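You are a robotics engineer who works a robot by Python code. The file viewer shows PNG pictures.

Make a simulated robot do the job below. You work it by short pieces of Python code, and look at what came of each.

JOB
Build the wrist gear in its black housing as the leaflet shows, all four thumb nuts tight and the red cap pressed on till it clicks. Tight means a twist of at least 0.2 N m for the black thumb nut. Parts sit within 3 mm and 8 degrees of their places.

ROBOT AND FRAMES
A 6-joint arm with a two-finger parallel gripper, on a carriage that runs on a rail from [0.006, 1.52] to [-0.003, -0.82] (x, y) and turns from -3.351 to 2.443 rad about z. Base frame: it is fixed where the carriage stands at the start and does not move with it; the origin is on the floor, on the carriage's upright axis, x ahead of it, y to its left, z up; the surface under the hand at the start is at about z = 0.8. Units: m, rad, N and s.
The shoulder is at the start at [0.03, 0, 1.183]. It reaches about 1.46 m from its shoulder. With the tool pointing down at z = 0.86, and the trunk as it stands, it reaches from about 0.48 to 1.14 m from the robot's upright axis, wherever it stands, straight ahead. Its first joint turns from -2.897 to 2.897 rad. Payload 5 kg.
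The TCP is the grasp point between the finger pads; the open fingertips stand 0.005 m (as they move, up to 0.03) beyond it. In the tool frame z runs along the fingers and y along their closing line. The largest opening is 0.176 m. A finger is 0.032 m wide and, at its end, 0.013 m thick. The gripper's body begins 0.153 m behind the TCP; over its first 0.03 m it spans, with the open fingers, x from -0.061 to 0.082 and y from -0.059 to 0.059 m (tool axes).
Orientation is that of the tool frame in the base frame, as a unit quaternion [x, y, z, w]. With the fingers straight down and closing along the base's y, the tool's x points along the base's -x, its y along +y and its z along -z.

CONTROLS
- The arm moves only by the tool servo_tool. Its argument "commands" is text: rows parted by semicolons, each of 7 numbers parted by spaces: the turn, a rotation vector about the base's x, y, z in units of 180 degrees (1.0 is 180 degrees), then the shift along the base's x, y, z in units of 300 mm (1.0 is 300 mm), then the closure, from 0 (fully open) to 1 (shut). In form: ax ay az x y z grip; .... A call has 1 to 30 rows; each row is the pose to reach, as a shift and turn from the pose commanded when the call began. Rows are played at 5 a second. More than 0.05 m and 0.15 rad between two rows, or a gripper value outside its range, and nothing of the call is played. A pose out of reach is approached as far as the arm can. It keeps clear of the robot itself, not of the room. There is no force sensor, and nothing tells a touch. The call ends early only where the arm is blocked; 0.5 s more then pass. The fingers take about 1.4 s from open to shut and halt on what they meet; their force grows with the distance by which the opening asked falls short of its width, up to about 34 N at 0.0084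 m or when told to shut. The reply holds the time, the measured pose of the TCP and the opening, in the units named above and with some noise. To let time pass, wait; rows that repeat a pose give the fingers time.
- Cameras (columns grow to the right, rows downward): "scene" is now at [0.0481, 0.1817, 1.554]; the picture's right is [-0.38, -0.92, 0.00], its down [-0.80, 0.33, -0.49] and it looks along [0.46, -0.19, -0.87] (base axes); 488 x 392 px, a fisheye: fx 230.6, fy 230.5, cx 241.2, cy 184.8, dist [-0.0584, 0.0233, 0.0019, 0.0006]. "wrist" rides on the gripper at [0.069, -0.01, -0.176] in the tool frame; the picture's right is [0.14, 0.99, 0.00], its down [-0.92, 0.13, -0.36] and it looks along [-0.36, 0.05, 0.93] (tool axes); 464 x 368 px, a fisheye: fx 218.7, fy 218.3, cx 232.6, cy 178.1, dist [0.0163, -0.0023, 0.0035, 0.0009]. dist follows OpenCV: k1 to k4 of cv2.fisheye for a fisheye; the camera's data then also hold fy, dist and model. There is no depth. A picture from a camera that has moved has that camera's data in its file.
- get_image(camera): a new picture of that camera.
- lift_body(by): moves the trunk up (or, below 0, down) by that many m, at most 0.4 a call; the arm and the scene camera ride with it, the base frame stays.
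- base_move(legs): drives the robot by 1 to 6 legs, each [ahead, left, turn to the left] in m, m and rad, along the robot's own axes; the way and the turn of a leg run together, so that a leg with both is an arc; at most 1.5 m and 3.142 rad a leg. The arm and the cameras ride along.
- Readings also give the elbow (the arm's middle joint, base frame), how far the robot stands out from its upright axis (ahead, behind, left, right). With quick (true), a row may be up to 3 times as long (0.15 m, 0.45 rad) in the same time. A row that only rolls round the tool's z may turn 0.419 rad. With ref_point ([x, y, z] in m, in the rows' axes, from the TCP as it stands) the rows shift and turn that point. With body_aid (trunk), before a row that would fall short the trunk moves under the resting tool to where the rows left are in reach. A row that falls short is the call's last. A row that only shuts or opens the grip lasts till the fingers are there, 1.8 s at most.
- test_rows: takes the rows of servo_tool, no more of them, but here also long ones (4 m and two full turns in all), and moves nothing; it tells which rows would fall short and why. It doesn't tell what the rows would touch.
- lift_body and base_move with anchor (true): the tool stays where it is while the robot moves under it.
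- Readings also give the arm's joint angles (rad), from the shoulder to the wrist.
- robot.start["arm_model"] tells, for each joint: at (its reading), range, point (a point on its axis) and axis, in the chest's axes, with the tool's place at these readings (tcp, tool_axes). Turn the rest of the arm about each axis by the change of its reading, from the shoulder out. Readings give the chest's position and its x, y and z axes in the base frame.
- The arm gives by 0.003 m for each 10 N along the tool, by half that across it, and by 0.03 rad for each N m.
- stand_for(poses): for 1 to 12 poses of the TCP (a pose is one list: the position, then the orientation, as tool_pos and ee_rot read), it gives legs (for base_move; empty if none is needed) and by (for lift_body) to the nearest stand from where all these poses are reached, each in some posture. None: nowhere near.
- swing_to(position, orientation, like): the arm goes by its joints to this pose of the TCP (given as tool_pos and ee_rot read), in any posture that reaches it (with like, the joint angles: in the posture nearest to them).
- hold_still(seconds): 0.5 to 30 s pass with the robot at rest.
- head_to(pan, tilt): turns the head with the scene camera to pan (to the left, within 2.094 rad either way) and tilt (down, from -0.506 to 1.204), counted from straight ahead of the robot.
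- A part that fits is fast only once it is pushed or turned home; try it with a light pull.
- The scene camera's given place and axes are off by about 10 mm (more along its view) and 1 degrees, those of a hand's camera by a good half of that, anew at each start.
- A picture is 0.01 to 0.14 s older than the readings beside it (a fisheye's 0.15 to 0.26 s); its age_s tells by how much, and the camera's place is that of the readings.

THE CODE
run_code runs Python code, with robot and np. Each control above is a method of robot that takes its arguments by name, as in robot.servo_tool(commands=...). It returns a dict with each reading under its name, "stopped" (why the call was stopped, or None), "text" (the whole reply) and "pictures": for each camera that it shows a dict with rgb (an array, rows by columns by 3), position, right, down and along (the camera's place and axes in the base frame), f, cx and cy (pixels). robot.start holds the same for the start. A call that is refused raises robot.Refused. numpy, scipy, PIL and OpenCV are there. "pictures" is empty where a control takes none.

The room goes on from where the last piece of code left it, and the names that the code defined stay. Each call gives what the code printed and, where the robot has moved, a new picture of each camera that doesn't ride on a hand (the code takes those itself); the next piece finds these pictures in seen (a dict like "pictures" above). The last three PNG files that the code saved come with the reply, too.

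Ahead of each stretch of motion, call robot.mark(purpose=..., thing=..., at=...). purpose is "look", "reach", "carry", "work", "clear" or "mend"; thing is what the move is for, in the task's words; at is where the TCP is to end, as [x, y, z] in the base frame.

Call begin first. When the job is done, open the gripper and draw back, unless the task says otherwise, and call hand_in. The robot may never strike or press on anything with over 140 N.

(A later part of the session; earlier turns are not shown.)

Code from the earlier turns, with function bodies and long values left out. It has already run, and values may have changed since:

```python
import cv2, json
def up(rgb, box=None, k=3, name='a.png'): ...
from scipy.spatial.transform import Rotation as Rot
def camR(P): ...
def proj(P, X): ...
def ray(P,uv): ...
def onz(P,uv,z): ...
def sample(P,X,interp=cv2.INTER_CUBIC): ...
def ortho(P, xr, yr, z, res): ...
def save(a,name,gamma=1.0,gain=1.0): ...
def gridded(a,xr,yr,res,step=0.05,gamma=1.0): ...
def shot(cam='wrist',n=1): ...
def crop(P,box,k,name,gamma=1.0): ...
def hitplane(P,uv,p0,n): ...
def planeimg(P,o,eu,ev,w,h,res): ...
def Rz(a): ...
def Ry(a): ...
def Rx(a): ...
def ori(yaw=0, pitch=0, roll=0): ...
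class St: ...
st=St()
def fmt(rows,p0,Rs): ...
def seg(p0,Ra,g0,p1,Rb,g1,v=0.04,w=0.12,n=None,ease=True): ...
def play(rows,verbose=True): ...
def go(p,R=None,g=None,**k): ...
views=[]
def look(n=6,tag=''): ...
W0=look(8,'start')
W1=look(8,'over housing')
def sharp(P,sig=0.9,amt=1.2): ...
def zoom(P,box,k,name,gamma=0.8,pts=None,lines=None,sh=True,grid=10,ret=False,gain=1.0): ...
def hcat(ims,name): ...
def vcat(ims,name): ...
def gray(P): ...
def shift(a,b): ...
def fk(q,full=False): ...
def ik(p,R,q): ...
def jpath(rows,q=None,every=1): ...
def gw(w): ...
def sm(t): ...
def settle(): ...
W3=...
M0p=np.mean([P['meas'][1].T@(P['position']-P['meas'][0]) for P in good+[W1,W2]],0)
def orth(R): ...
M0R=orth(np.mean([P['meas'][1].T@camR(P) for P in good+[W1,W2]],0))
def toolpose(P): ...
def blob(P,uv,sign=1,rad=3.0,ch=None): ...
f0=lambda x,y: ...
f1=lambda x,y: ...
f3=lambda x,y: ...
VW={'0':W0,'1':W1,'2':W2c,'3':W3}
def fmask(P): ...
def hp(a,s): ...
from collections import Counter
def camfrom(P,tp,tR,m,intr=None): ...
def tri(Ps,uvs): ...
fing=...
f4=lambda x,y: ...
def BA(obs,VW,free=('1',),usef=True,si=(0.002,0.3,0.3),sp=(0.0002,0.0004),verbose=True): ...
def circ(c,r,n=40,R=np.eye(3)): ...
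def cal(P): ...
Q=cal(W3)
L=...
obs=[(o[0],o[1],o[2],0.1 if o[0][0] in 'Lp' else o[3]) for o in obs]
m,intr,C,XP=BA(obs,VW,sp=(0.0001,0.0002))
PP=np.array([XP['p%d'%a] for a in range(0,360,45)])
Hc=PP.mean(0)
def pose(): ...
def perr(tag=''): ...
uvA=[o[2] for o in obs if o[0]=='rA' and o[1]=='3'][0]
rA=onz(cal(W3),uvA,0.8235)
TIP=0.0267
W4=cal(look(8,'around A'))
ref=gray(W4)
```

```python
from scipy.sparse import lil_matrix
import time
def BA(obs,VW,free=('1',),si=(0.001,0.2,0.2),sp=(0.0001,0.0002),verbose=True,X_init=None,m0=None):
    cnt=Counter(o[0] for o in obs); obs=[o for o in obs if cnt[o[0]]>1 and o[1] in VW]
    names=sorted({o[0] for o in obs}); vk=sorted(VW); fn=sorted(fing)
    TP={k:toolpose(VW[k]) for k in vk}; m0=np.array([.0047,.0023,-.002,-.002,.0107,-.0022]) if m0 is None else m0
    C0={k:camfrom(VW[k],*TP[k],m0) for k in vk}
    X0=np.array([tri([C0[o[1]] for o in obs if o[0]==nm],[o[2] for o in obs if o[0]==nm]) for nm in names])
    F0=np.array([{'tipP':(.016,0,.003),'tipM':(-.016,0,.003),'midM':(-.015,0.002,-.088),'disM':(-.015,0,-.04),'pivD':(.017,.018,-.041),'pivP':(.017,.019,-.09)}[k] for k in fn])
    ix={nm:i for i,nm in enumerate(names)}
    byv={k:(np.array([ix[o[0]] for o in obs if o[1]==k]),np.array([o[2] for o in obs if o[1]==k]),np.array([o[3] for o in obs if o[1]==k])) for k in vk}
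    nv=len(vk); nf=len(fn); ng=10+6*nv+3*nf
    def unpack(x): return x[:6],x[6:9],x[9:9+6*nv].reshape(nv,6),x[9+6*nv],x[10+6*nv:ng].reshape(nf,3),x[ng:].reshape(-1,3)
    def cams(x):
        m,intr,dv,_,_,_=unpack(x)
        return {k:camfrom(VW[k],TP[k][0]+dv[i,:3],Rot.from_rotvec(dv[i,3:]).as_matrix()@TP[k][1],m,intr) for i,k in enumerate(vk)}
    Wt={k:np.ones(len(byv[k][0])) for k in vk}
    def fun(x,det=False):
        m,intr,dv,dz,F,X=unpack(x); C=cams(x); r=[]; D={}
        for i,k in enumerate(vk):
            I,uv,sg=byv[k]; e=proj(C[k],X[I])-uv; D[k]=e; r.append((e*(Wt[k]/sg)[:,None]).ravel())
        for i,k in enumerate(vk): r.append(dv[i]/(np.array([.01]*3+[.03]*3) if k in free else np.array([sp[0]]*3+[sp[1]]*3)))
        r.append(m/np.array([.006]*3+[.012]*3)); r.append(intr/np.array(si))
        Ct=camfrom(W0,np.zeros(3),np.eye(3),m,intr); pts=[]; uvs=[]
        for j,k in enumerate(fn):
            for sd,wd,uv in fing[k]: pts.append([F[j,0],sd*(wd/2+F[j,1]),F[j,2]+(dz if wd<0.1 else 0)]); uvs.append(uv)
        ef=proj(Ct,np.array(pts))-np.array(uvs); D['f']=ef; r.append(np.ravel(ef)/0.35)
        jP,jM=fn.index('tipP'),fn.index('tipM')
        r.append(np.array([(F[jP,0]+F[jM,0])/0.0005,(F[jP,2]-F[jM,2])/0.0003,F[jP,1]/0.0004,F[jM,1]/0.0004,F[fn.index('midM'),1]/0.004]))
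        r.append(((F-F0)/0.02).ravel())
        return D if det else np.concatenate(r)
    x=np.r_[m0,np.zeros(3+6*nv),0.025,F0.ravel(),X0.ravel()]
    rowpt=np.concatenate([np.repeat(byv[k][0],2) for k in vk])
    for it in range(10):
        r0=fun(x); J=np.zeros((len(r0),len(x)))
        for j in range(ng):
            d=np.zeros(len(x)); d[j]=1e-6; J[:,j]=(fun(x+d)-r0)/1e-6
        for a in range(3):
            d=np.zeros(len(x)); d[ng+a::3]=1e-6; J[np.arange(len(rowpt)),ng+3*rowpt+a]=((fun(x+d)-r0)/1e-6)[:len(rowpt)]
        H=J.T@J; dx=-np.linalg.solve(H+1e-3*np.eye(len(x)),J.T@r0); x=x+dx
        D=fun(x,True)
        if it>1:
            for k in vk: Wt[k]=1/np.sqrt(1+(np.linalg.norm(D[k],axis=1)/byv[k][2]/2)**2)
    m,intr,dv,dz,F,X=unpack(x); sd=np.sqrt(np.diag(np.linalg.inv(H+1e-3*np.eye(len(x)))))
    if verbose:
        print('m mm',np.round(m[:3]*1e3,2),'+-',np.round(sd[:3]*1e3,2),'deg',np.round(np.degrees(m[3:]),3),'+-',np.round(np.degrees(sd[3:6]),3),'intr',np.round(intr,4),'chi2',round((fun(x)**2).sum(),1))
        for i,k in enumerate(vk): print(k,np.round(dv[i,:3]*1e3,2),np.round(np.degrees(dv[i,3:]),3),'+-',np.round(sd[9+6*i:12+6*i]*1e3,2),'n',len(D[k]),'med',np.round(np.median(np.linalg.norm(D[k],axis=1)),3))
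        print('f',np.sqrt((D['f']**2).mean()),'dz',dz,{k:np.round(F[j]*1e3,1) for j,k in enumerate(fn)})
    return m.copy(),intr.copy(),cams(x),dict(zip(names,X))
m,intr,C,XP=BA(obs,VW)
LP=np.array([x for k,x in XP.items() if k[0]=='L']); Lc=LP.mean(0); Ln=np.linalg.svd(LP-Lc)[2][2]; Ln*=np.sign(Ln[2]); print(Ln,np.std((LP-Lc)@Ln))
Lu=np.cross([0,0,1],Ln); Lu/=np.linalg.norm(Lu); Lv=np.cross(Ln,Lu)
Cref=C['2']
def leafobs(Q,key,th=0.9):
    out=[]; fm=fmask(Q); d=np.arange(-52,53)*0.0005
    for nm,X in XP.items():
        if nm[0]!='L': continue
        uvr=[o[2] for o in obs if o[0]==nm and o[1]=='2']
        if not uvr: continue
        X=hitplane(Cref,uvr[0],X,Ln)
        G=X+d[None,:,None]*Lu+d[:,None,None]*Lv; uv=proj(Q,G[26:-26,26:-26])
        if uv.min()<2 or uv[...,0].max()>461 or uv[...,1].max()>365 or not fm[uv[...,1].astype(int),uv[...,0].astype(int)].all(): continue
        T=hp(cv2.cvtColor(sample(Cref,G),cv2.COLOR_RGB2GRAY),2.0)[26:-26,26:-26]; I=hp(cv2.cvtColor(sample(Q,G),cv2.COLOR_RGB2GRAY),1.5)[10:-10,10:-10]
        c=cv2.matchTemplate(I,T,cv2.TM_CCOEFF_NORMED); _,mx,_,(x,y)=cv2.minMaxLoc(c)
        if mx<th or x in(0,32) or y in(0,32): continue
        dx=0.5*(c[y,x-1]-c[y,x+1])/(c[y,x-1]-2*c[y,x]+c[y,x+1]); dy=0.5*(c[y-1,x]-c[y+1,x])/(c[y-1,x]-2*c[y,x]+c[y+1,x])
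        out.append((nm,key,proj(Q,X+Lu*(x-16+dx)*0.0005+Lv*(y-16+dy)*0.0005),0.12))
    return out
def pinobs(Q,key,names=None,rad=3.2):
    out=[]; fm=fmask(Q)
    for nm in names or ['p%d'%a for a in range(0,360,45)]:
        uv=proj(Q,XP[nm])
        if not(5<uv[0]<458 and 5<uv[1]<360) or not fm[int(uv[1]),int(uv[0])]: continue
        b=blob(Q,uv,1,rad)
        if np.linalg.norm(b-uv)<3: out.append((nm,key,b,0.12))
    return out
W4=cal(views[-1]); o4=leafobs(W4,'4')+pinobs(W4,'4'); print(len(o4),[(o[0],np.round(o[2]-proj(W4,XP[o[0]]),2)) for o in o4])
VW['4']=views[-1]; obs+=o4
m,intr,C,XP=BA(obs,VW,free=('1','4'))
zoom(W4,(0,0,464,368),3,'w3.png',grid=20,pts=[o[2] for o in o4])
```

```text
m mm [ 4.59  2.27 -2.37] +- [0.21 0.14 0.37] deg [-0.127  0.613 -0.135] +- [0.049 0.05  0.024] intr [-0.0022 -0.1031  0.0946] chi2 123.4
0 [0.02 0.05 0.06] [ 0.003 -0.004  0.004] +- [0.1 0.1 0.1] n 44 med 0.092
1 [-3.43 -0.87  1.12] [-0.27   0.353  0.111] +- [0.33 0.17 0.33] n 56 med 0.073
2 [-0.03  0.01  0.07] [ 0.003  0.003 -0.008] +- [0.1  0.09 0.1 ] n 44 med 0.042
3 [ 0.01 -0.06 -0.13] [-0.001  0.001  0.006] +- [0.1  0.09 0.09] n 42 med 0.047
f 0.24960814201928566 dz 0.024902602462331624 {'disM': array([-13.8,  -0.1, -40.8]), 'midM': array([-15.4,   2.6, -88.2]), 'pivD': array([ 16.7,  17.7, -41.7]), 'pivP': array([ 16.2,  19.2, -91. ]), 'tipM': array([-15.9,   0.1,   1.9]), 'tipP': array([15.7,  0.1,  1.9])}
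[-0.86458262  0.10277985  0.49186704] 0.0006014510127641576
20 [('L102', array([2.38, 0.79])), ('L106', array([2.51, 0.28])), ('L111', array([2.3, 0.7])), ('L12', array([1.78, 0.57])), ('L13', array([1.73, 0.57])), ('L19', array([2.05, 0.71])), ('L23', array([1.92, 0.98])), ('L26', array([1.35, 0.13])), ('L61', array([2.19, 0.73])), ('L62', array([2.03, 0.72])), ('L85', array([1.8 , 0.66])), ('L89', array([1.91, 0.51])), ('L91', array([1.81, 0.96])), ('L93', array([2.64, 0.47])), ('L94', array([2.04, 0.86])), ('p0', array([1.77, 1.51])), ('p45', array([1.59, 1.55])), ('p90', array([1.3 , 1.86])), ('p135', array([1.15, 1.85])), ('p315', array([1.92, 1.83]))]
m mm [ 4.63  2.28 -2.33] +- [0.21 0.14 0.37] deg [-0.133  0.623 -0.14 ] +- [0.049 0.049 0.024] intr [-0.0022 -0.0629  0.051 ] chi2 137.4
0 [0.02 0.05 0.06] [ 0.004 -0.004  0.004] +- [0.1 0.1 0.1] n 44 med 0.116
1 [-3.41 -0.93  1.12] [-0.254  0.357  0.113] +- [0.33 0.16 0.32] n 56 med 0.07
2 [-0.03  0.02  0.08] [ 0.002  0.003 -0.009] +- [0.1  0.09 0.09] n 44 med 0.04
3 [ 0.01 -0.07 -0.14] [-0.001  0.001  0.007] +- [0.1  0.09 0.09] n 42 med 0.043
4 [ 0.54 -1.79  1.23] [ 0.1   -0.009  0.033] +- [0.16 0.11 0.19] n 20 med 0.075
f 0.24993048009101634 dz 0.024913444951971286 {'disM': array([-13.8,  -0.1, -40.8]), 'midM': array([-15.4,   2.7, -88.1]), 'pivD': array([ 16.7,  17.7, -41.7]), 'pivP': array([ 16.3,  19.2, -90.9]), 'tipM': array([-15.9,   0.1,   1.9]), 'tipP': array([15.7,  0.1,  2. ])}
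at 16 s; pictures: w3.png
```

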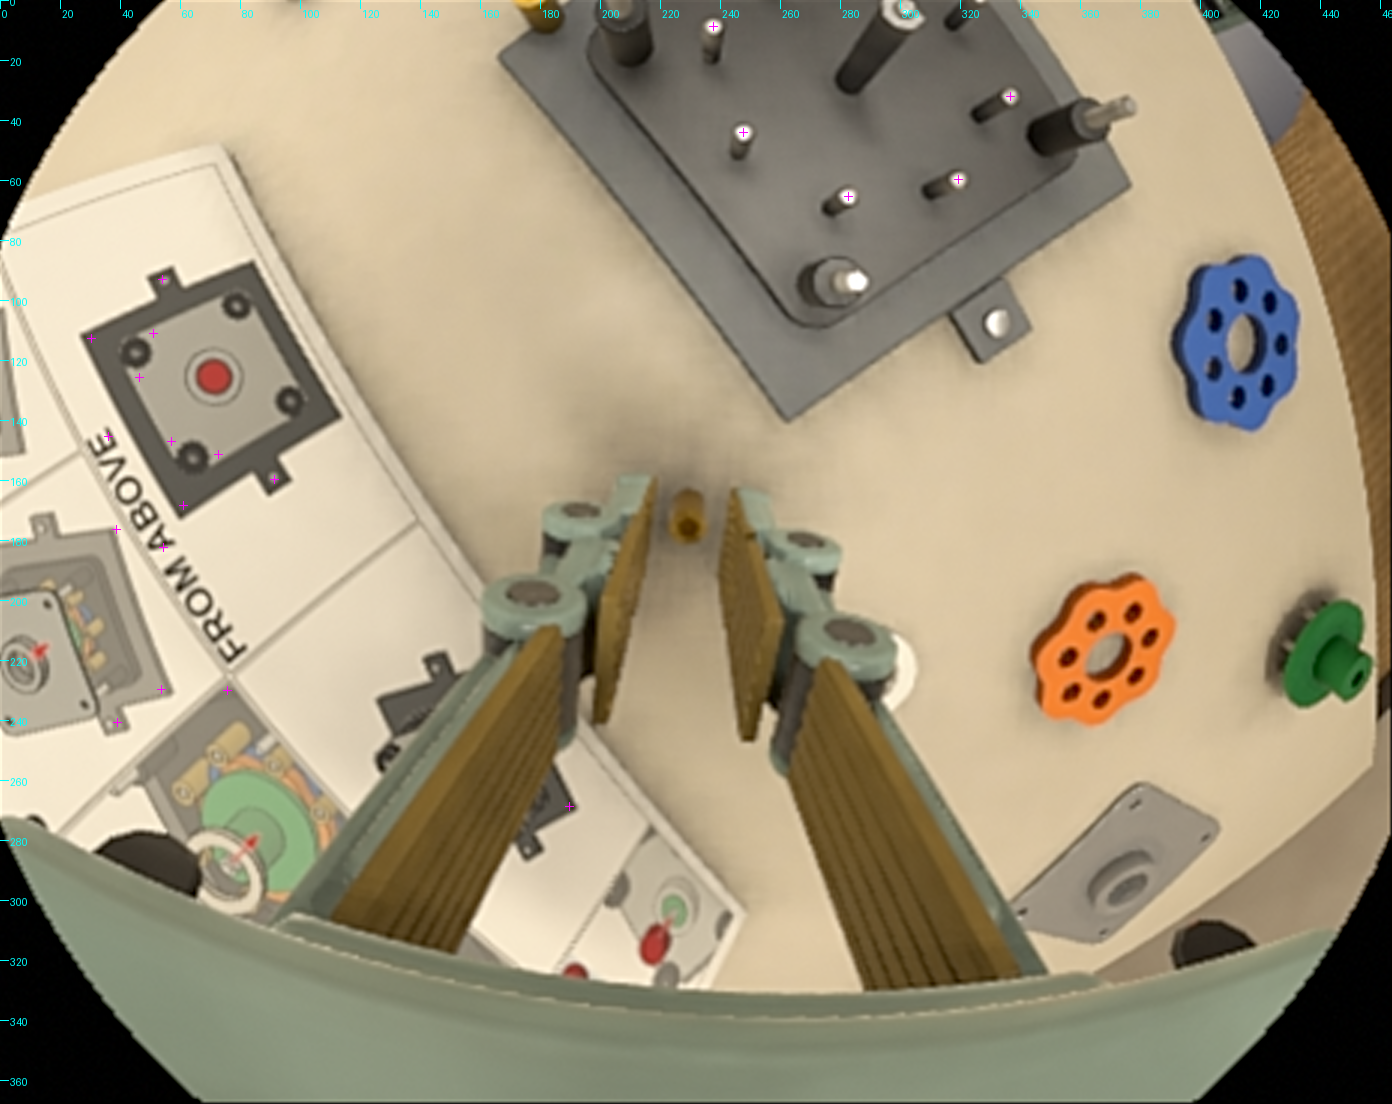

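```python
def picpose(P):
    G=P.get('given',P); R=orth(camR(G))@M0R.T
    return np.array(G['position'])-R@M0p,R
def toolpose(P):
    p,R=picpose(P)
    if 'meas' not in P: return p,R
    ps=[p,P['meas'][0],P['cmd'][0]]; Rs=[R,P['meas'][1],P['cmd'][1]]
    wt=np.array([1,1.5,1.0 if np.linalg.norm(P['cmd'][0]-0.5*(p+P['meas'][0]))<0.0025 else 0]); wt/=wt.sum()
    return sum(a*b for a,b in zip(wt,ps)), orth(sum(a*b for a,b in zip(wt,Rs)))
obs.append(('rA','4',blob(W4,(229.3,175.7),-1,4.5,0),0.25))
m,intr,C,XP=BA(obs,VW,free=('1',),sp=(0.0005,0.002))
PP=np.array([XP['p%d'%a] for a in range(0,360,45)]); Hc=PP.mean(0); print(Hc,np.hypot(*(PP-Hc)[:,:2].T).mean(),XP['rA'],XP['rB'],XP['rC'],[XP[k] for k in('cFL','cNL','cNR')])
def tcam(P): return camfrom(P,np.zeros(3),np.eye(3),m,intr)
def tool_of(Q):
    R=camR(Q)@(Rot.from_rotvec(m[3:]).as_matrix()@M0R).T
    return Q['position']-R@(M0p+m[:3]),R
for k in sorted(VW):
    P=VW[k]; tp,tR=tool_of(C[k])
    print(k,*[ '%s %s %s |'%(nm,np.round((a[0]-tp)*1e3,1),np.round(np.degrees(Rot.from_matrix(a[1]@tR.T).as_rotvec()),2)) for nm,a in(('pic',picpose(P)),('read',P['meas']),('cmd',P['cmd']))])
tp,tR=tool_of(C['4']); print('roller top in tool',tR.T@(XP['rA']-tp)*1e3)
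rA=XP['rA']
zoom(C['4'],(190,130,270,210),12,'a.png',0.7,lines=[proj(C['4'],circ(rA,0.0055)),proj(C['4'],circ(rA,0.0027)),proj(C['4'],circ([rA[0],rA[1],0.8],0.0055))])
```

```text
m mm [ 5.53  2.76 -1.83] +- [0.41 0.26 0.88] deg [-0.046  0.52  -0.046] +- [0.077 0.101 0.054] intr [-0.      0.059   0.0148] chi2 118.2
0 [-0.    0.07 -0.04] [0.053 0.048 0.051] +- [0.47 0.44 0.47] n 44 med 0.092
1 [-2.24 -1.27 -0.72] [-0.127  0.41   0.093] +- [0.45 0.33 0.45] n 56 med 0.07
2 [-0.01  0.56  0.14] [-0.047  0.064 -0.172] +- [0.48 0.37 0.4 ] n 44 med 0.034
3 [-0.02 -0.3  -0.19] [ 0.076 -0.071  0.041] +- [0.34 0.29 0.3 ] n 42 med 0.041
4 [ 0.04 -0.32  0.09] [ 0.003 -0.009  0.014] +- [0.37 0.31 0.33] n 21 med 0.064
f 0.2438808920185984 dz 0.024824452233317945 {'disM': array([-14. ,   0.6, -39. ]), 'midM': array([-15. ,   2.8, -87.3]), 'pivD': array([ 17.2,  17.7, -40.9]), 'pivP': array([ 16.9,  19.2, -90.3]), 'tipM': array([-15.7,   0.2,   3.1]), 'tipP': array([15.9,  0.2,  3.1])}
[ 0.78788841 -0.03400838  0.841558  ] 0.04211213268509341 [0.91188755 0.04974704 0.82387144] [ 0.84685306 -0.11247912  0.82983753] [ 0.65234586 -0.0984691   0.82148686] [array([0.86778195, 0.04497692, 0.80438452]), array([0.70828741, 0.04575291, 0.80362695]), array([ 0.70779961, -0.11367976,  0.80172312])]
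0 pic [-0.3 -0.6  0.2] [-0.09 -0.05 -0.06] | read [ 0.3 -0.   0.2] [ 0.01 -0.05 -0.05] | cmd [-0.1  0.4 -0.3] [-0.11 -0.05 -0.05] |
1 pic [ 2.8  0.7 -0.1] [ 0.09 -0.3  -0.14] | read [2.1 1.4 0.8] [ 0.1  -0.23 -0.07] | cmd [1.8 1.7 1.3] [ 0.21 -0.8  -0.07] |
2 pic [ 0.2 -0.3  0.1] [0.08 0.02 0.19] | read [-0.1 -0.7 -0.3] [ 0.03 -0.12  0.16] | cmd [ 2.8 -0.7  1.2] [-0.11  0.   -0.2 ] |
3 pic [-0.6 -0.4  1.2] [ 0.01  0.15 -0.04] | read [0.1 0.3 0.2] [-0.07  0.06 -0.03] | cmd [ 0.5  1.  -0.8] [-0.17  0.01 -0.06] |
4 pic [-1.6  1.4  0.1] [ 0.02  0.09 -0.04] | read [ 0.7 -0.6 -0.2] [-0.09  0.04  0.01] | cmd [ 0.4  0.7 -0.1] [ 0.11 -0.13 -0.02] |
roller top in tool [ 3.99283619 -0.15912296 16.42848095]
at 16 s; pictures: a.png
```

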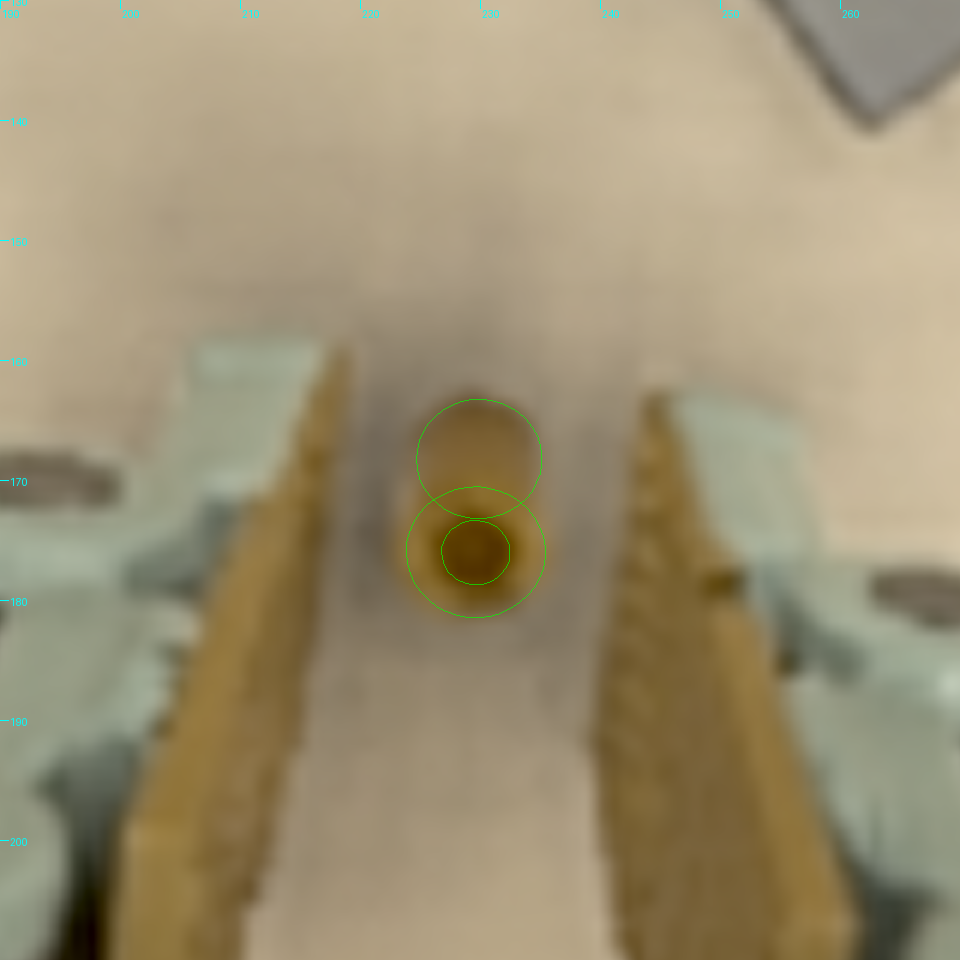

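```python
def grip(w,hold=0):
    g=min(1.0,gw(w)); return play([(st.p.copy(),st.R.copy(),g)]*(1+hold))
def bez(pts,n=200):
    # polyline with rounded corners
    pts=[np.array(p,float) for p in pts]; out=[pts[0]]
    for i in range(1,len(pts)-1):
        a,b,c=pts[i-1],pts[i],pts[i+1]; d=min(0.025,0.45*np.linalg.norm(a-b),0.45*np.linalg.norm(c-b))
        A=b+(a-b)/np.linalg.norm(a-b)*d; Cc=b+(c-b)/np.linalg.norm(c-b)*d
        for t in np.linspace(0,1,9): out.append((1-t)**2*A+2*t*(1-t)*b+t*t*Cc)
    out.append(pts[-1]); return np.array(out)
def path(pts,R1=None,g1=None,v=0.035,vend=0.012,w=0.11,rspan=(0.0,1.0),gspan=(0.0,1.0),start=None):
    p0,Ra,g0=start or (st.p,st.R,st.g); R1=Ra if R1 is None else R1; g1=g0 if g1 is None else g1
    B=bez([p0]+list(pts)); s=np.r_[0,np.cumsum(np.linalg.norm(np.diff(B,axis=0),axis=1))]; L=s[-1]
    rv=Rot.from_matrix(R1@Ra.T).as_rotvec(); A=np.linalg.norm(rv)
    S=np.linspace(0,L,1000)
    def fr(S,sp): t=np.clip((S/L-sp[0])/(sp[1]-sp[0]),0,1); return 0.5*t+0.5*sm(t)
    vv=np.minimum(v,vend+0.6*np.minimum(S,L-S))
    dt=np.maximum(np.diff(S)/vv[1:],np.diff(fr(S,rspan))*A/w); dt=np.maximum(dt,np.abs(np.diff(fr(S,gspan))*(g1-g0))/0.13)
    T=np.r_[0,np.cumsum(dt)]; n=max(1,int(np.ceil(T[-1]))); Si=np.interp(np.arange(1,n+1)/n*T[-1],T,S)
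    return [(np.array([np.interp(x,s,B[:,k]) for k in range(3)]),Rot.from_rotvec(rv*fr(x,rspan)).as_matrix()@Ra,float(g0+(g1-g0)*fr(x,gspan))) for x in Si]
def pinxy(a): return np.r_[Hc[:2]+0.042*np.array([np.cos(np.radians(a)),np.sin(np.radians(a))]),Hc[2]]
robot.mark(purpose='reach',thing='brass roller',at=list(st.p))
grip(0.007,1)
held=np.array([0.004,0,0.042])
tg=pinxy(225)+[0,0,0.006]-st.R@held; print(tg)
robot.mark(purpose='carry',thing='brass roller',at=list(tg-[0,0,0.028]))
play(path([[st.p[0],st.p[1],0.93],[tg[0],tg[1],0.93],tg]))
settle(); W5=cal(look(10,'A over pin225'))
zoom(W5,(0,0,464,368),3,'w3.png',grid=20)
zoom(W5,(190,130,270,210),12,'a.png',0.7,lines=[proj(W5,circ(pinxy(225),0.002))])
```

```text
t 16.6 pos [0.9154, 0.0521, 0.84] err mm [ 0.3 -1.3 -0.2] rot err [-0.26  0.02  0.03] w 0.0115 stopped None
[ 0.76101835 -0.06087843  0.889558  ]
t 19.3 pos [0.7607, -0.0615, 0.889] err mm [-0.3 -0.6 -0.6] rot err [-0.09  0.21  0.13] w 0.0115 stopped None
at 20 s; pictures: scene, w3.png, a.png
```

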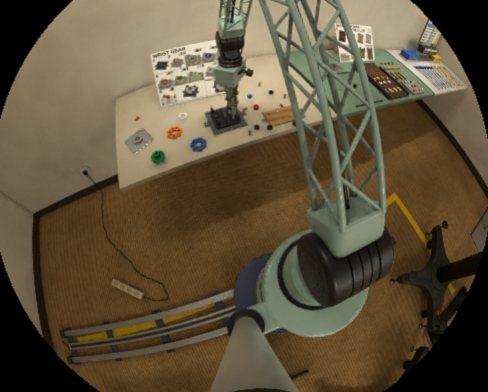

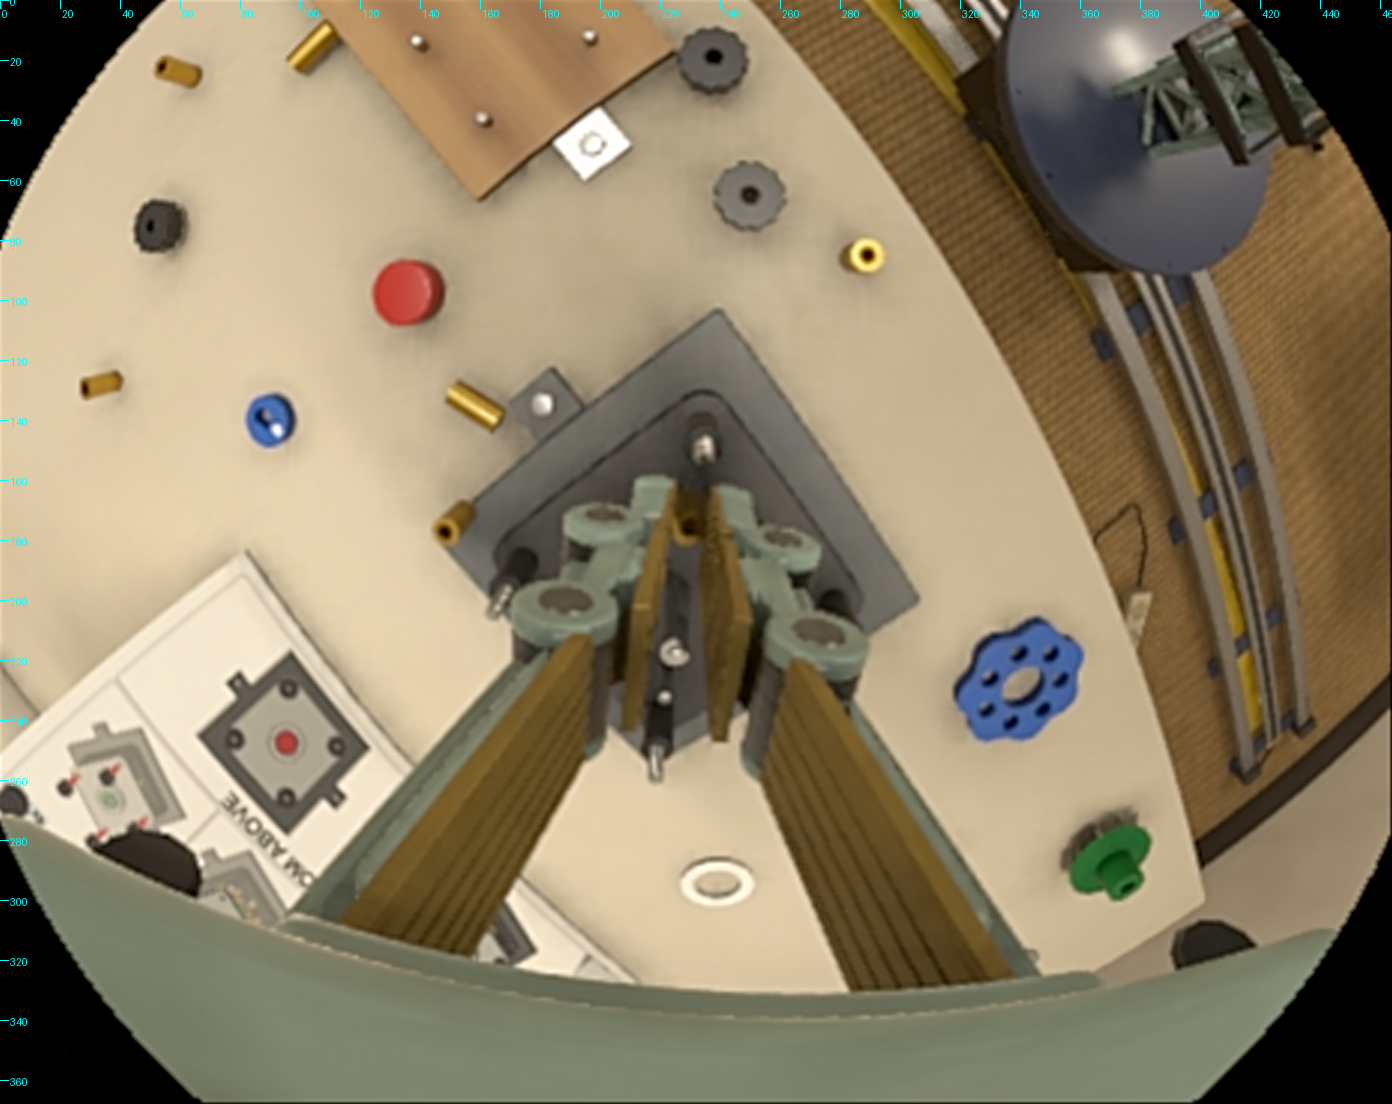

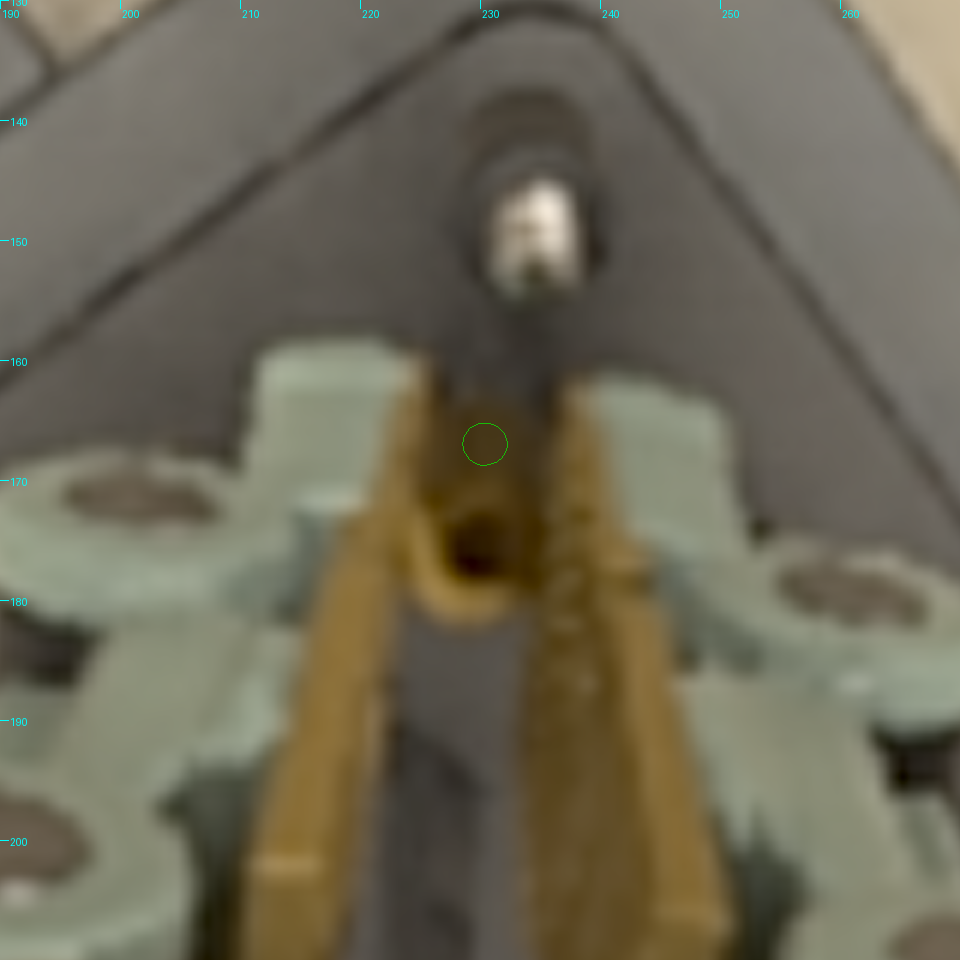

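```python
def tipz(w):
    L=0.112; y=w/2+0.019-0.0365
    return 0.003+np.sqrt(L*L-y*y)-np.sqrt(L*L-0.0705**2)
print([round(tipz(w_)*1e3,1) for w_ in (0.176,0.12,0.08,0.035,0.0115)])
def fmask(P,heldr=None):
    w_=P['meas'][2]; T=tcam(W0); tz=tipz(w_)
    mk=np.zeros((368,464),np.uint8); cv2.circle(mk,(232,178),232,1,-1); mk[:3]=0; mk[:,:3]=0; mk[:,-3:]=0
    cv2.fillPoly(mk,[np.array([(0,266),(85,300),(200,322),(300,325),(380,316),(464,300),(464,368),(0,368)])],0)
    def hull(pts):
        cv2.fillConvexPoly(mk,cv2.convexHull(proj(T,np.array(pts)).astype(np.int32)),0)
    for s in(-1,1):
        hull([(x,s*(w_/2+y),z) for x in(-.0185,.0185) for y,z in((-.002,tz+.002),(.016,tz+.002),(-.002,tz-.035),(.02,tz-.035))])
        hull([(x,s*(w_/2+y),z) for x in(-.02,.02) for y,z in((-.002,tz-.03),(.031,tz-.032),(-.002,tz-.10),(.033,tz-.105))])
        hull([(x,s*y,z) for x in(-.02,.02) for y,z in((w_/2+.004,tz-.09),(w_/2+.034,tz-.1),(.018,-.16),(.055+w_/8,-.16))])
    hr=P.get('heldr',0.009) if heldr is None else heldr
    if hr: hull(list(circ([0.002,0,0.012],hr+0.003))+list(circ([0.002,0,0.046],hr+0.003)))
    return mk
# boxes: cx,cy,yaw,hx,hy,ztop ; table z is shared
BOX={'plate':np.array([0.7879,-0.0341,0,0.08,0.08,0.804])}; ZT=0.799; EB=0.0
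def boxline(b,side,campos,zt):
    a=b[2]+side*np.pi/2; n=np.array([np.cos(a),np.sin(a),0]); t=np.array([-n[1],n[0],0]); hn,ht=(b[3],b[4]) if side%2==0 else (b[4],b[3])
    c=np.array([b[0],b[1],0])+n*hn; c[2]=zt if (campos-c)@n>0 else b[5]
    return c,t,n,ht
def edgeobs(Q,name,rng=3.5,step=0.005):
    out=[]; fm=cv2.erode(fmask(Q),np.ones((5,5),np.uint8)); g=np.asarray(Q['rgb'],np.float32); g=gray(Q) if name=='plate' else g[...,2].copy()
    s=np.arange(-rng-3,rng+3.01,0.25)
    for side in range(4):
        c,t,n,ht=boxline(BOX[name],side,Q['position'],ZT)
        for a in np.arange(-ht+0.006,ht-0.005,step):
            if abs(a)<0.017 and side%2==1: continue
            X=c+t*a; uv=proj(Q,X); d=proj(Q,X+t*0.001)-uv; d/=np.linalg.norm(d); nn=np.array([-d[1],d[0]])
            if nn@(proj(Q,X+n*0.001)-uv)<0: nn=-nn
            if not(7<uv[0]<456 and 7<uv[1]<360) or not fm[int(uv[1]),int(uv[0])]: continue
            pts=uv+s[None,:,None]*nn+np.array([-1.5,-.75,0,.75,1.5])[:,None,None]*d
            pr=cv2.remap(g,pts[...,0].astype(np.float32),pts[...,1].astype(np.float32),cv2.INTER_CUBIC).mean(0)
            gr=np.gradient(pr); i=12+np.argmax(gr[12:-12])
            if i in(12,len(s)-13): continue
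            lo,hi=pr[i-11],pr[i+11]
            if hi-lo<25 or hi<100: continue
            ww=np.clip(gr[i-8:i+9]-0.3*gr[i],0,None); e=(ww*s[i-8:i+9]).sum()/ww.sum()
            out.append((name,side,uv+nn*e))
    return out
def edgeres(Q,eo,boxes,zt,eb):
    if not eo: return np.zeros(0)
    d=ray(Q,np.array([o[2] for o in eo])); r=np.zeros(len(eo)); key=np.array([hash((o[0],o[1])) for o in eo])
    for nm,side in {(o[0],o[1]) for o in eo}:
        c,t,n,ht=boxline(boxes[nm],side,Q['position'],zt); N=np.cross(c-Q['position'],t); N/=np.linalg.norm(N); N*=np.sign(N@n)
        I=key==hash((nm,side)); r[I]=d[I]@N*218.7-eb
    return r
for k in '0134':
    VW[k]['heldr']=0; C[k]['heldr']=0
    eo=edgeobs(C[k],'plate'); r=edgeres(C[k],eo,BOX,ZT,0); print(k,[(s_,len([1 for o in eo if o[1]==s_]),np.round(np.median([x for x,o in zip(r,eo) if o[1]==s_] or [0]),2),np.round(np.std([x for x,o in zip(r,eo) if o[1]==s_] or [0]),2)) for s_ in range(4)])
eo=edgeobs(W5,'plate'); r=edgeres(W5,eo,BOX,ZT,0); print([(s_,np.round([x for x,o in zip(r,eo) if o[1]==s_],2)) for s_ in range(4)])
Q=dict(W5); Q['rgb']=W5['rgb']*(0.6+0.4*fmask(W5)[...,None]); Cref=C['2']; lo5=leafobs(W5,'5')
zoom(Q,(0,0,464,368),3,'w3.png',grid=20,pts=[o[2] for o in eo+lo5])
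```

```text
[np.float64(3.0), np.float64(19.6), np.float64(25.7), np.float64(28.0), np.float64(27.4)]
0 [(0, 30, np.float64(0.2), np.float64(0.21)), (1, 22, np.float64(0.25), np.float64(0.19)), (2, 30, np.float64(-0.07), np.float64(0.17)), (3, 23, np.float64(0.13), np.float64(0.34))]
1 [(0, 30, np.float64(0.51), np.float64(0.15)), (1, 23, np.float64(0.13), np.float64(0.17)), (2, 30, np.float64(-0.12), np.float64(0.16)), (3, 21, np.float64(0.16), np.float64(0.23))]
3 [(0, 30, np.float64(0.57), np.float64(0.15)), (1, 22, np.float64(0.26), np.float64(0.15)), (2, 21, np.float64(0.08), np.float64(0.66)), (3, 11, np.float64(0.31), np.float64(0.35))]
4 [(0, 30, np.float64(0.46), np.float64(0.19)), (1, 23, np.float64(0.4), np.float64(0.16)), (2, 11, np.float64(0.33), np.float64(0.34)), (3, 2, np.float64(0.41), np.float64(0.01))]
[(0, array([0.12, 0.62, 0.63, 0.63, 0.67])), (1, array([1.49, 1.13, 1.75, 1.89])), (2, array([-0.58, -0.51, -0.35, -0.29, -0.4 , -0.51, -0.42, -0.4 , -0.39,
       -0.26, -0.3 , -0.28, -0.29, -0.27, -0.2 , -0.11, -0.13, -0.13,
       -0.2 , -0.23, -0.13,  0.08, -0.07, -0.02,  0.03,  0.01,  0.24,
        0.13, -0.07,  0.07])), (3, array([-1.37, -1.39, -1.39, -1.35, -1.3 , -1.27, -1.36, -1.35, -1.21,
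       -1.35, -1.19, -1.18, -0.73, -0.94, -0.88, -0.98, -0.91, -0.93,
       -0.75,  1.24,  1.61,  1.61]))]
at 20 s; pictures: w3.png
```

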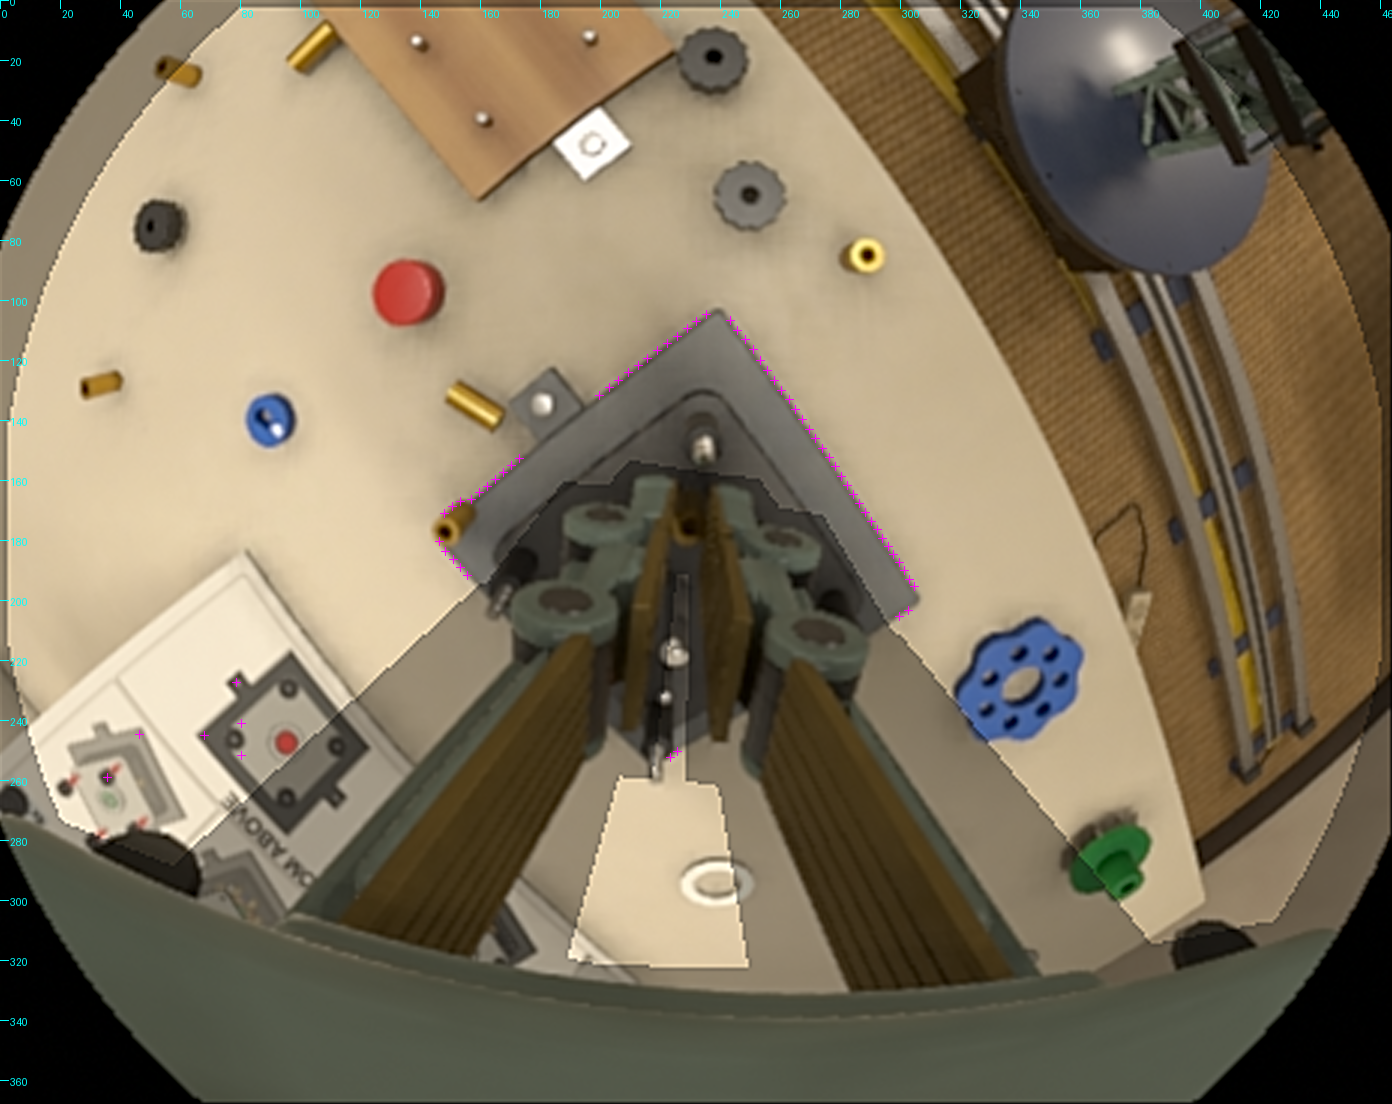

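```python
def BA(obs,VW,EO,free=('1',),si=(0.001,0.2,0.2),sp=(0.0006,0.002),verbose=True,iters=8):
    cnt=Counter(o[0] for o in obs if o[1] in VW); obs=[o for o in obs if cnt[o[0]]>1 and o[1] in VW]
    names=sorted({o[0] for o in obs}); vk=sorted(VW); fn=sorted(fing); bn=sorted(BOX)
    TP={k:toolpose(VW[k]) for k in vk}; m0=m.copy()
    C0={k:camfrom(VW[k],*TP[k],m0) for k in vk}
    X0=np.array([XP[nm] if nm in XP else tri([C0[o[1]] for o in obs if o[0]==nm],[o[2] for o in obs if o[0]==nm]) for nm in names])
    F0=np.array([{'tipP':(.016,0,.003),'tipM':(-.016,0,.003),'midM':(-.015,0.002,-.088),'disM':(-.015,0,-.04),'pivD':(.017,.018,-.041),'pivP':(.017,.019,-.09)}[k] for k in fn])
    B0=np.array([BOX[k] for k in bn]); ix={nm:i for i,nm in enumerate(names)}
    byv={k:(np.array([ix[o[0]] for o in obs if o[1]==k],int),np.array([o[2] for o in obs if o[1]==k]).reshape(-1,2),np.array([o[3] for o in obs if o[1]==k])) for k in vk}
    nv=len(vk); nf=len(fn); nb=len(bn); n1=10+6*nv+3*nf; ng=n1+6*nb+2
    def unpack(x): return x[:6],x[6:9],x[9:9+6*nv].reshape(nv,6),x[9+6*nv],x[10+6*nv:n1].reshape(nf,3),x[ng:].reshape(-1,3),dict(zip(bn,x[n1:ng-2].reshape(nb,6))),x[ng-2],x[ng-1]
    def cams(x):
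        m,intr,dv=unpack(x)[:3]
        return {k:camfrom(VW[k],TP[k][0]+dv[i,:3],Rot.from_rotvec(dv[i,3:]).as_matrix()@TP[k][1],m,intr) for i,k in enumerate(vk)}
    Wt={k:np.ones(len(byv[k][0])) for k in vk}; We={k:np.ones(len(EO.get(k,[]))) for k in vk}
    ip=[ix['p%d'%a] for a in range(0,360,45)]; ang=np.radians(np.arange(0,360,45))
    def fun(x,det=False):
        m,intr,dv,dz,F,X,B,zt,eb=unpack(x); C=cams(x); r=[]; D={}
        for i,k in enumerate(vk):
            I,uv,sg=byv[k]; e=proj(C[k],X[I])-uv; D[k]=e; r.append((e*(Wt[k]/sg)[:,None]).ravel())
        pb=B['plate']; Xp=X[ip]; r.append(((Xp-np.stack([pb[0]+.042*np.cos(ang+pb[2]),pb[1]+.042*np.sin(ang+pb[2]),0*ang+Xp[:,2].mean()],1))/0.0002).ravel())
        for k in vk:
            e=edgeres(C[k],EO.get(k,[]),B,zt,eb); D['e'+k]=e; r.append(e*We[k]/0.35)
        for i,k in enumerate(vk): r.append(dv[i]/(np.array([.01]*3+[.03]*3) if k in free else np.array([sp[0]]*3+[sp[1]]*3)))
        r.append(m/np.array([.006]*3+[.012]*3)); r.append(intr/np.array(si))
        Ct=camfrom(W0,np.zeros(3),np.eye(3),m,intr); pts=[]; uvs=[]
        for j,k in enumerate(fn):
            for sd,wd,uv in fing[k]: pts.append([F[j,0],sd*(wd/2+F[j,1]),F[j,2]+(dz if wd<0.1 else 0)]); uvs.append(uv)
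        ef=proj(Ct,np.array(pts))-np.array(uvs); D['f']=ef; r.append(np.ravel(ef)/0.35)
        jP,jM=fn.index('tipP'),fn.index('tipM')
        r.append(np.array([(F[jP,0]+F[jM,0])/0.0005,(F[jP,2]-F[jM,2])/0.0003,F[jP,1]/0.0004,F[jM,1]/0.0004,F[fn.index('midM'),1]/0.004,(zt-0.8)/0.005,eb/0.3,(pb[3]-pb[4])/0.0001]))
        r.append(((F-F0)/0.02).ravel()); r.append(((np.array([B[k] for k in bn])-B0)/0.02).ravel())
        return D if det else np.concatenate(r)
    x=np.r_[m0,np.zeros(3+6*nv),0.025,F0.ravel(),B0.ravel(),ZT,0,X0.ravel()]
    rowpt=np.concatenate([np.repeat(byv[k][0],2) for k in vk])
    for it in range(iters):
        r0=fun(x); J=np.zeros((len(r0),len(x)))
        for a in range(3):
            d=np.zeros(len(x)); d[ng+a::3]=1e-6; J[np.arange(len(rowpt)),ng+3*rowpt+a]=((fun(x+d)-r0)/1e-6)[:len(rowpt)]
        for j in list(range(ng))+[ng+3*i+a for i in ip for a in range(3)]:
            d=np.zeros(len(x)); d[j]=1e-6; J[:,j]=(fun(x+d)-r0)/1e-6
        H=J.T@J; dx=-np.linalg.solve(H+1e-3*np.eye(len(x)),J.T@r0); x=x+dx
        D=fun(x,True)
        if it>0:
            for k in vk:
                Wt[k]=1/np.sqrt(1+(np.linalg.norm(D[k],axis=1)/byv[k][2]/2)**2); We[k]=1/np.sqrt(1+(D['e'+k]/0.35)**2)
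    m_,intr,dv,dz,F,X,B,zt,eb=unpack(x); sd=np.sqrt(np.diag(np.linalg.inv(H+1e-3*np.eye(len(x)))))
    if verbose:
        print('m mm',np.round(m_[:3]*1e3,2),'+-',np.round(sd[:3]*1e3,2),'deg',np.round(np.degrees(m_[3:]),3),'+-',np.round(np.degrees(sd[3:6]),3),'intr',np.round(intr,4),'chi2',round((fun(x)**2).sum(),1))
        for i,k in enumerate(vk): print(k,np.round(dv[i,:3]*1e3,2),np.round(np.degrees(dv[i,3:]),3),'n',len(D[k]),'med',np.round(np.median(np.linalg.norm(D[k],axis=1)),3) if len(D[k]) else '','edge',len(D['e'+k]),np.round(np.median(np.abs(D['e'+k])),3) if len(D['e'+k]) else '')
        print('f %.2f'%np.sqrt((D['f']**2).mean()),'dz %.4f'%dz,'tip',np.round(F[fn.index('tipP')]*1e3,1),{k:np.round(b*1e3,2) for k,b in B.items()},'zt %.4f +- %.4f eb %.2f'%(zt,sd[ng-2],eb))
    return m_.copy(),intr.copy(),cams(x),dict(zip(names,X)),{k:b.copy() for k,b in B.items()},zt,eb
VW['5']=views[-1]; C['5']=W5
cb=[tri([C['0'],C['1']],[f0(*a),f1(*b)]) for a,b in(((113,177),(121,187)),((675,224),(626,139)),((641,535),(580,470)),((105,467),(91,475)))]; print(np.round(cb,4))
bp=[tri([C['0'],C['1']],[blob(W0,f0(*a),1,2.5),blob(W1,f1(*b),1,2.5)]) for a,b in(((585,298),(528,210)),((570,457),(503,384)),((433,282),(385,218)),((426,444),(363,385)))]; print(np.round(bp,4))
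cb=np.array(cb); BOX['board']=np.array([cb[:,0].mean(),cb[:,1].mean(),0,0.05,0.095,cb[:,2].mean()])
obs+=lo5
for nm,rad,sg in(('n1',3.5,-1),('n2',3.5,-1),('rC',3.5,-1),('rB',3,-1),('scrR',5,1),('p45',3,1)):
    uv=proj(W5,XP[nm]); b=blob(W5,uv,sg,rad,0 if sg<0 else None); print(nm,np.round(b-uv,2)); obs.append((nm,'5',b,0.25))
EO={k:edgeobs(C[k],'plate')+edgeobs(C[k],'board') for k in VW}
t0=time.time(); m,intr,C,XP,BOX,ZT,EB=BA(obs,VW,EO); print(time.time()-t0)
EO={k:edgeobs(C[k],'plate')+edgeobs(C[k],'board') for k in VW}
m,intr,C,XP,BOX,ZT,EB=BA(obs,VW,EO)
Hc=np.r_[BOX['plate'][:2],np.mean([XP['p%d'%a][2] for a in range(0,360,45)])]; print(Hc)
tp,tR=tool_of(C['4']); hA=tR.T@(XP['rA']-tp); print('roller top in tool',hA*1e3, 'len',XP['rA'][2]-ZT)
tp,tR=tool_of(C['5']); print('pin in tool',tR.T@(pinxy(225)-tp)*1e3, 'tilt',np.degrees(Rot.from_matrix(tR@st.R.T).as_rotvec()))
T=tcam(W5); hb=hA+[0,0,XP['rA'][2]-ZT]
hcat([zoom(W4,(210,150,250,190),16,'',0.7,ret=True,lines=[proj(T,circ(hA,0.006)),proj(T,circ(hA,0.003)),proj(T,circ(hb,0.006))]),zoom(W5,(210,150,250,190),16,'',0.5,ret=True,lines=[proj(T,circ(hA,0.006)),proj(T,circ(hA,0.003)),proj(T,circ(hb,0.006))])],'a.png')
```

```text
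[[ 0.6567 -0.3991  0.8034]
 [ 0.6569 -0.2087  0.8012]
 [ 0.7575 -0.2087  0.8023]
 [ 0.7565 -0.4007  0.802 ]]
[[ 0.6815 -0.2322  0.8139]
 [ 0.7432 -0.2231  0.8502]
 [ 0.679  -0.2797  0.8159]
 [ 0.7334 -0.2787  0.8161]]
n1 [0.87 1.  ]
n2 [1.08 0.34]
rC [1.43 1.1 ]
rB [0.26 1.54]
scrR [0.85 1.49]
p45 [0.47 1.51]
m mm [ 5.4   2.76 -2.03] +- [0.39 0.23 0.95] deg [-0.059  0.545 -0.04 ] +- [0.071 0.086 0.054] intr [0.0001 0.0792 0.0903] chi2 222.8
0 [0.47 0.49 0.03] [0.067 0.067 0.057] n 44 med 0.098 edge 168 0.155
1 [-1.61 -1.05 -0.2 ] [-0.052  0.644  0.08 ] n 56 med 0.07 edge 173 0.091
2 [-0.07  0.62  0.16] [-0.038  0.079 -0.212] n 44 med 0.034 edge 0 
3 [-0.09 -0.01 -0.1 ] [ 0.122 -0.04   0.007] n 42 med 0.059 edge 84 0.074
4 [-0.09 -0.03  0.15] [ 0.012 -0.068 -0.021] n 21 med 0.072 edge 66 0.067
5 [-0.22 -1.07 -0.27] [0.002 0.039 0.037] n 12 med 0.072 edge 74 0.081
f 0.24 dz 0.0248 tip [15.9  0.2  3. ] {'board': array([ 707.41, -302.94,   -2.69,   50.87,   95.87,  803.37]), 'plate': array([788.01, -33.64,  -4.58,  79.96,  79.93, 804.69])} zt 0.8022 +- 0.0015 eb 0.23
8.487220287322998
m mm [ 5.4   2.76 -2.04] +- [0.39 0.23 0.95] deg [-0.06   0.544 -0.039] +- [0.071 0.086 0.054] intr [0.0001 0.0783 0.0937] chi2 223.4
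0 [0.48 0.49 0.04] [0.068 0.069 0.057] n 44 med 0.098 edge 170 0.148
1 [-1.61 -1.05 -0.2 ] [-0.051  0.647  0.079] n 56 med 0.07 edge 176 0.092
2 [-0.07  0.61  0.16] [-0.038  0.079 -0.214] n 44 med 0.034 edge 0 
3 [-0.08 -0.01 -0.1 ] [ 0.123 -0.04   0.006] n 42 med 0.059 edge 83 0.068
4 [-0.09 -0.02  0.15] [ 0.013 -0.067 -0.022] n 21 med 0.071 edge 66 0.064
5 [-0.22 -1.07 -0.27] [0.004 0.037 0.038] n 12 med 0.073 edge 74 0.083
f 0.24 dz 0.0248 tip [15.9  0.2  3. ] {'board': array([ 707.42, -302.88,   -2.56,   50.84,   95.85,  803.45]), 'plate': array([788.01, -33.63,  -4.65,  79.95,  79.93, 804.67])} zt 0.8024 +- 0.0014 eb 0.24
[ 0.78800675 -0.03362827  0.84234328]
roller top in tool [ 4.09517035 -0.13363134 15.89257718] len 0.02209455614800382
pin in tool [ 1.7561393   1.15215966 46.62306114] tilt [0.00683215 0.11751457 0.10177827]
at 20 s; pictures: a.png
```

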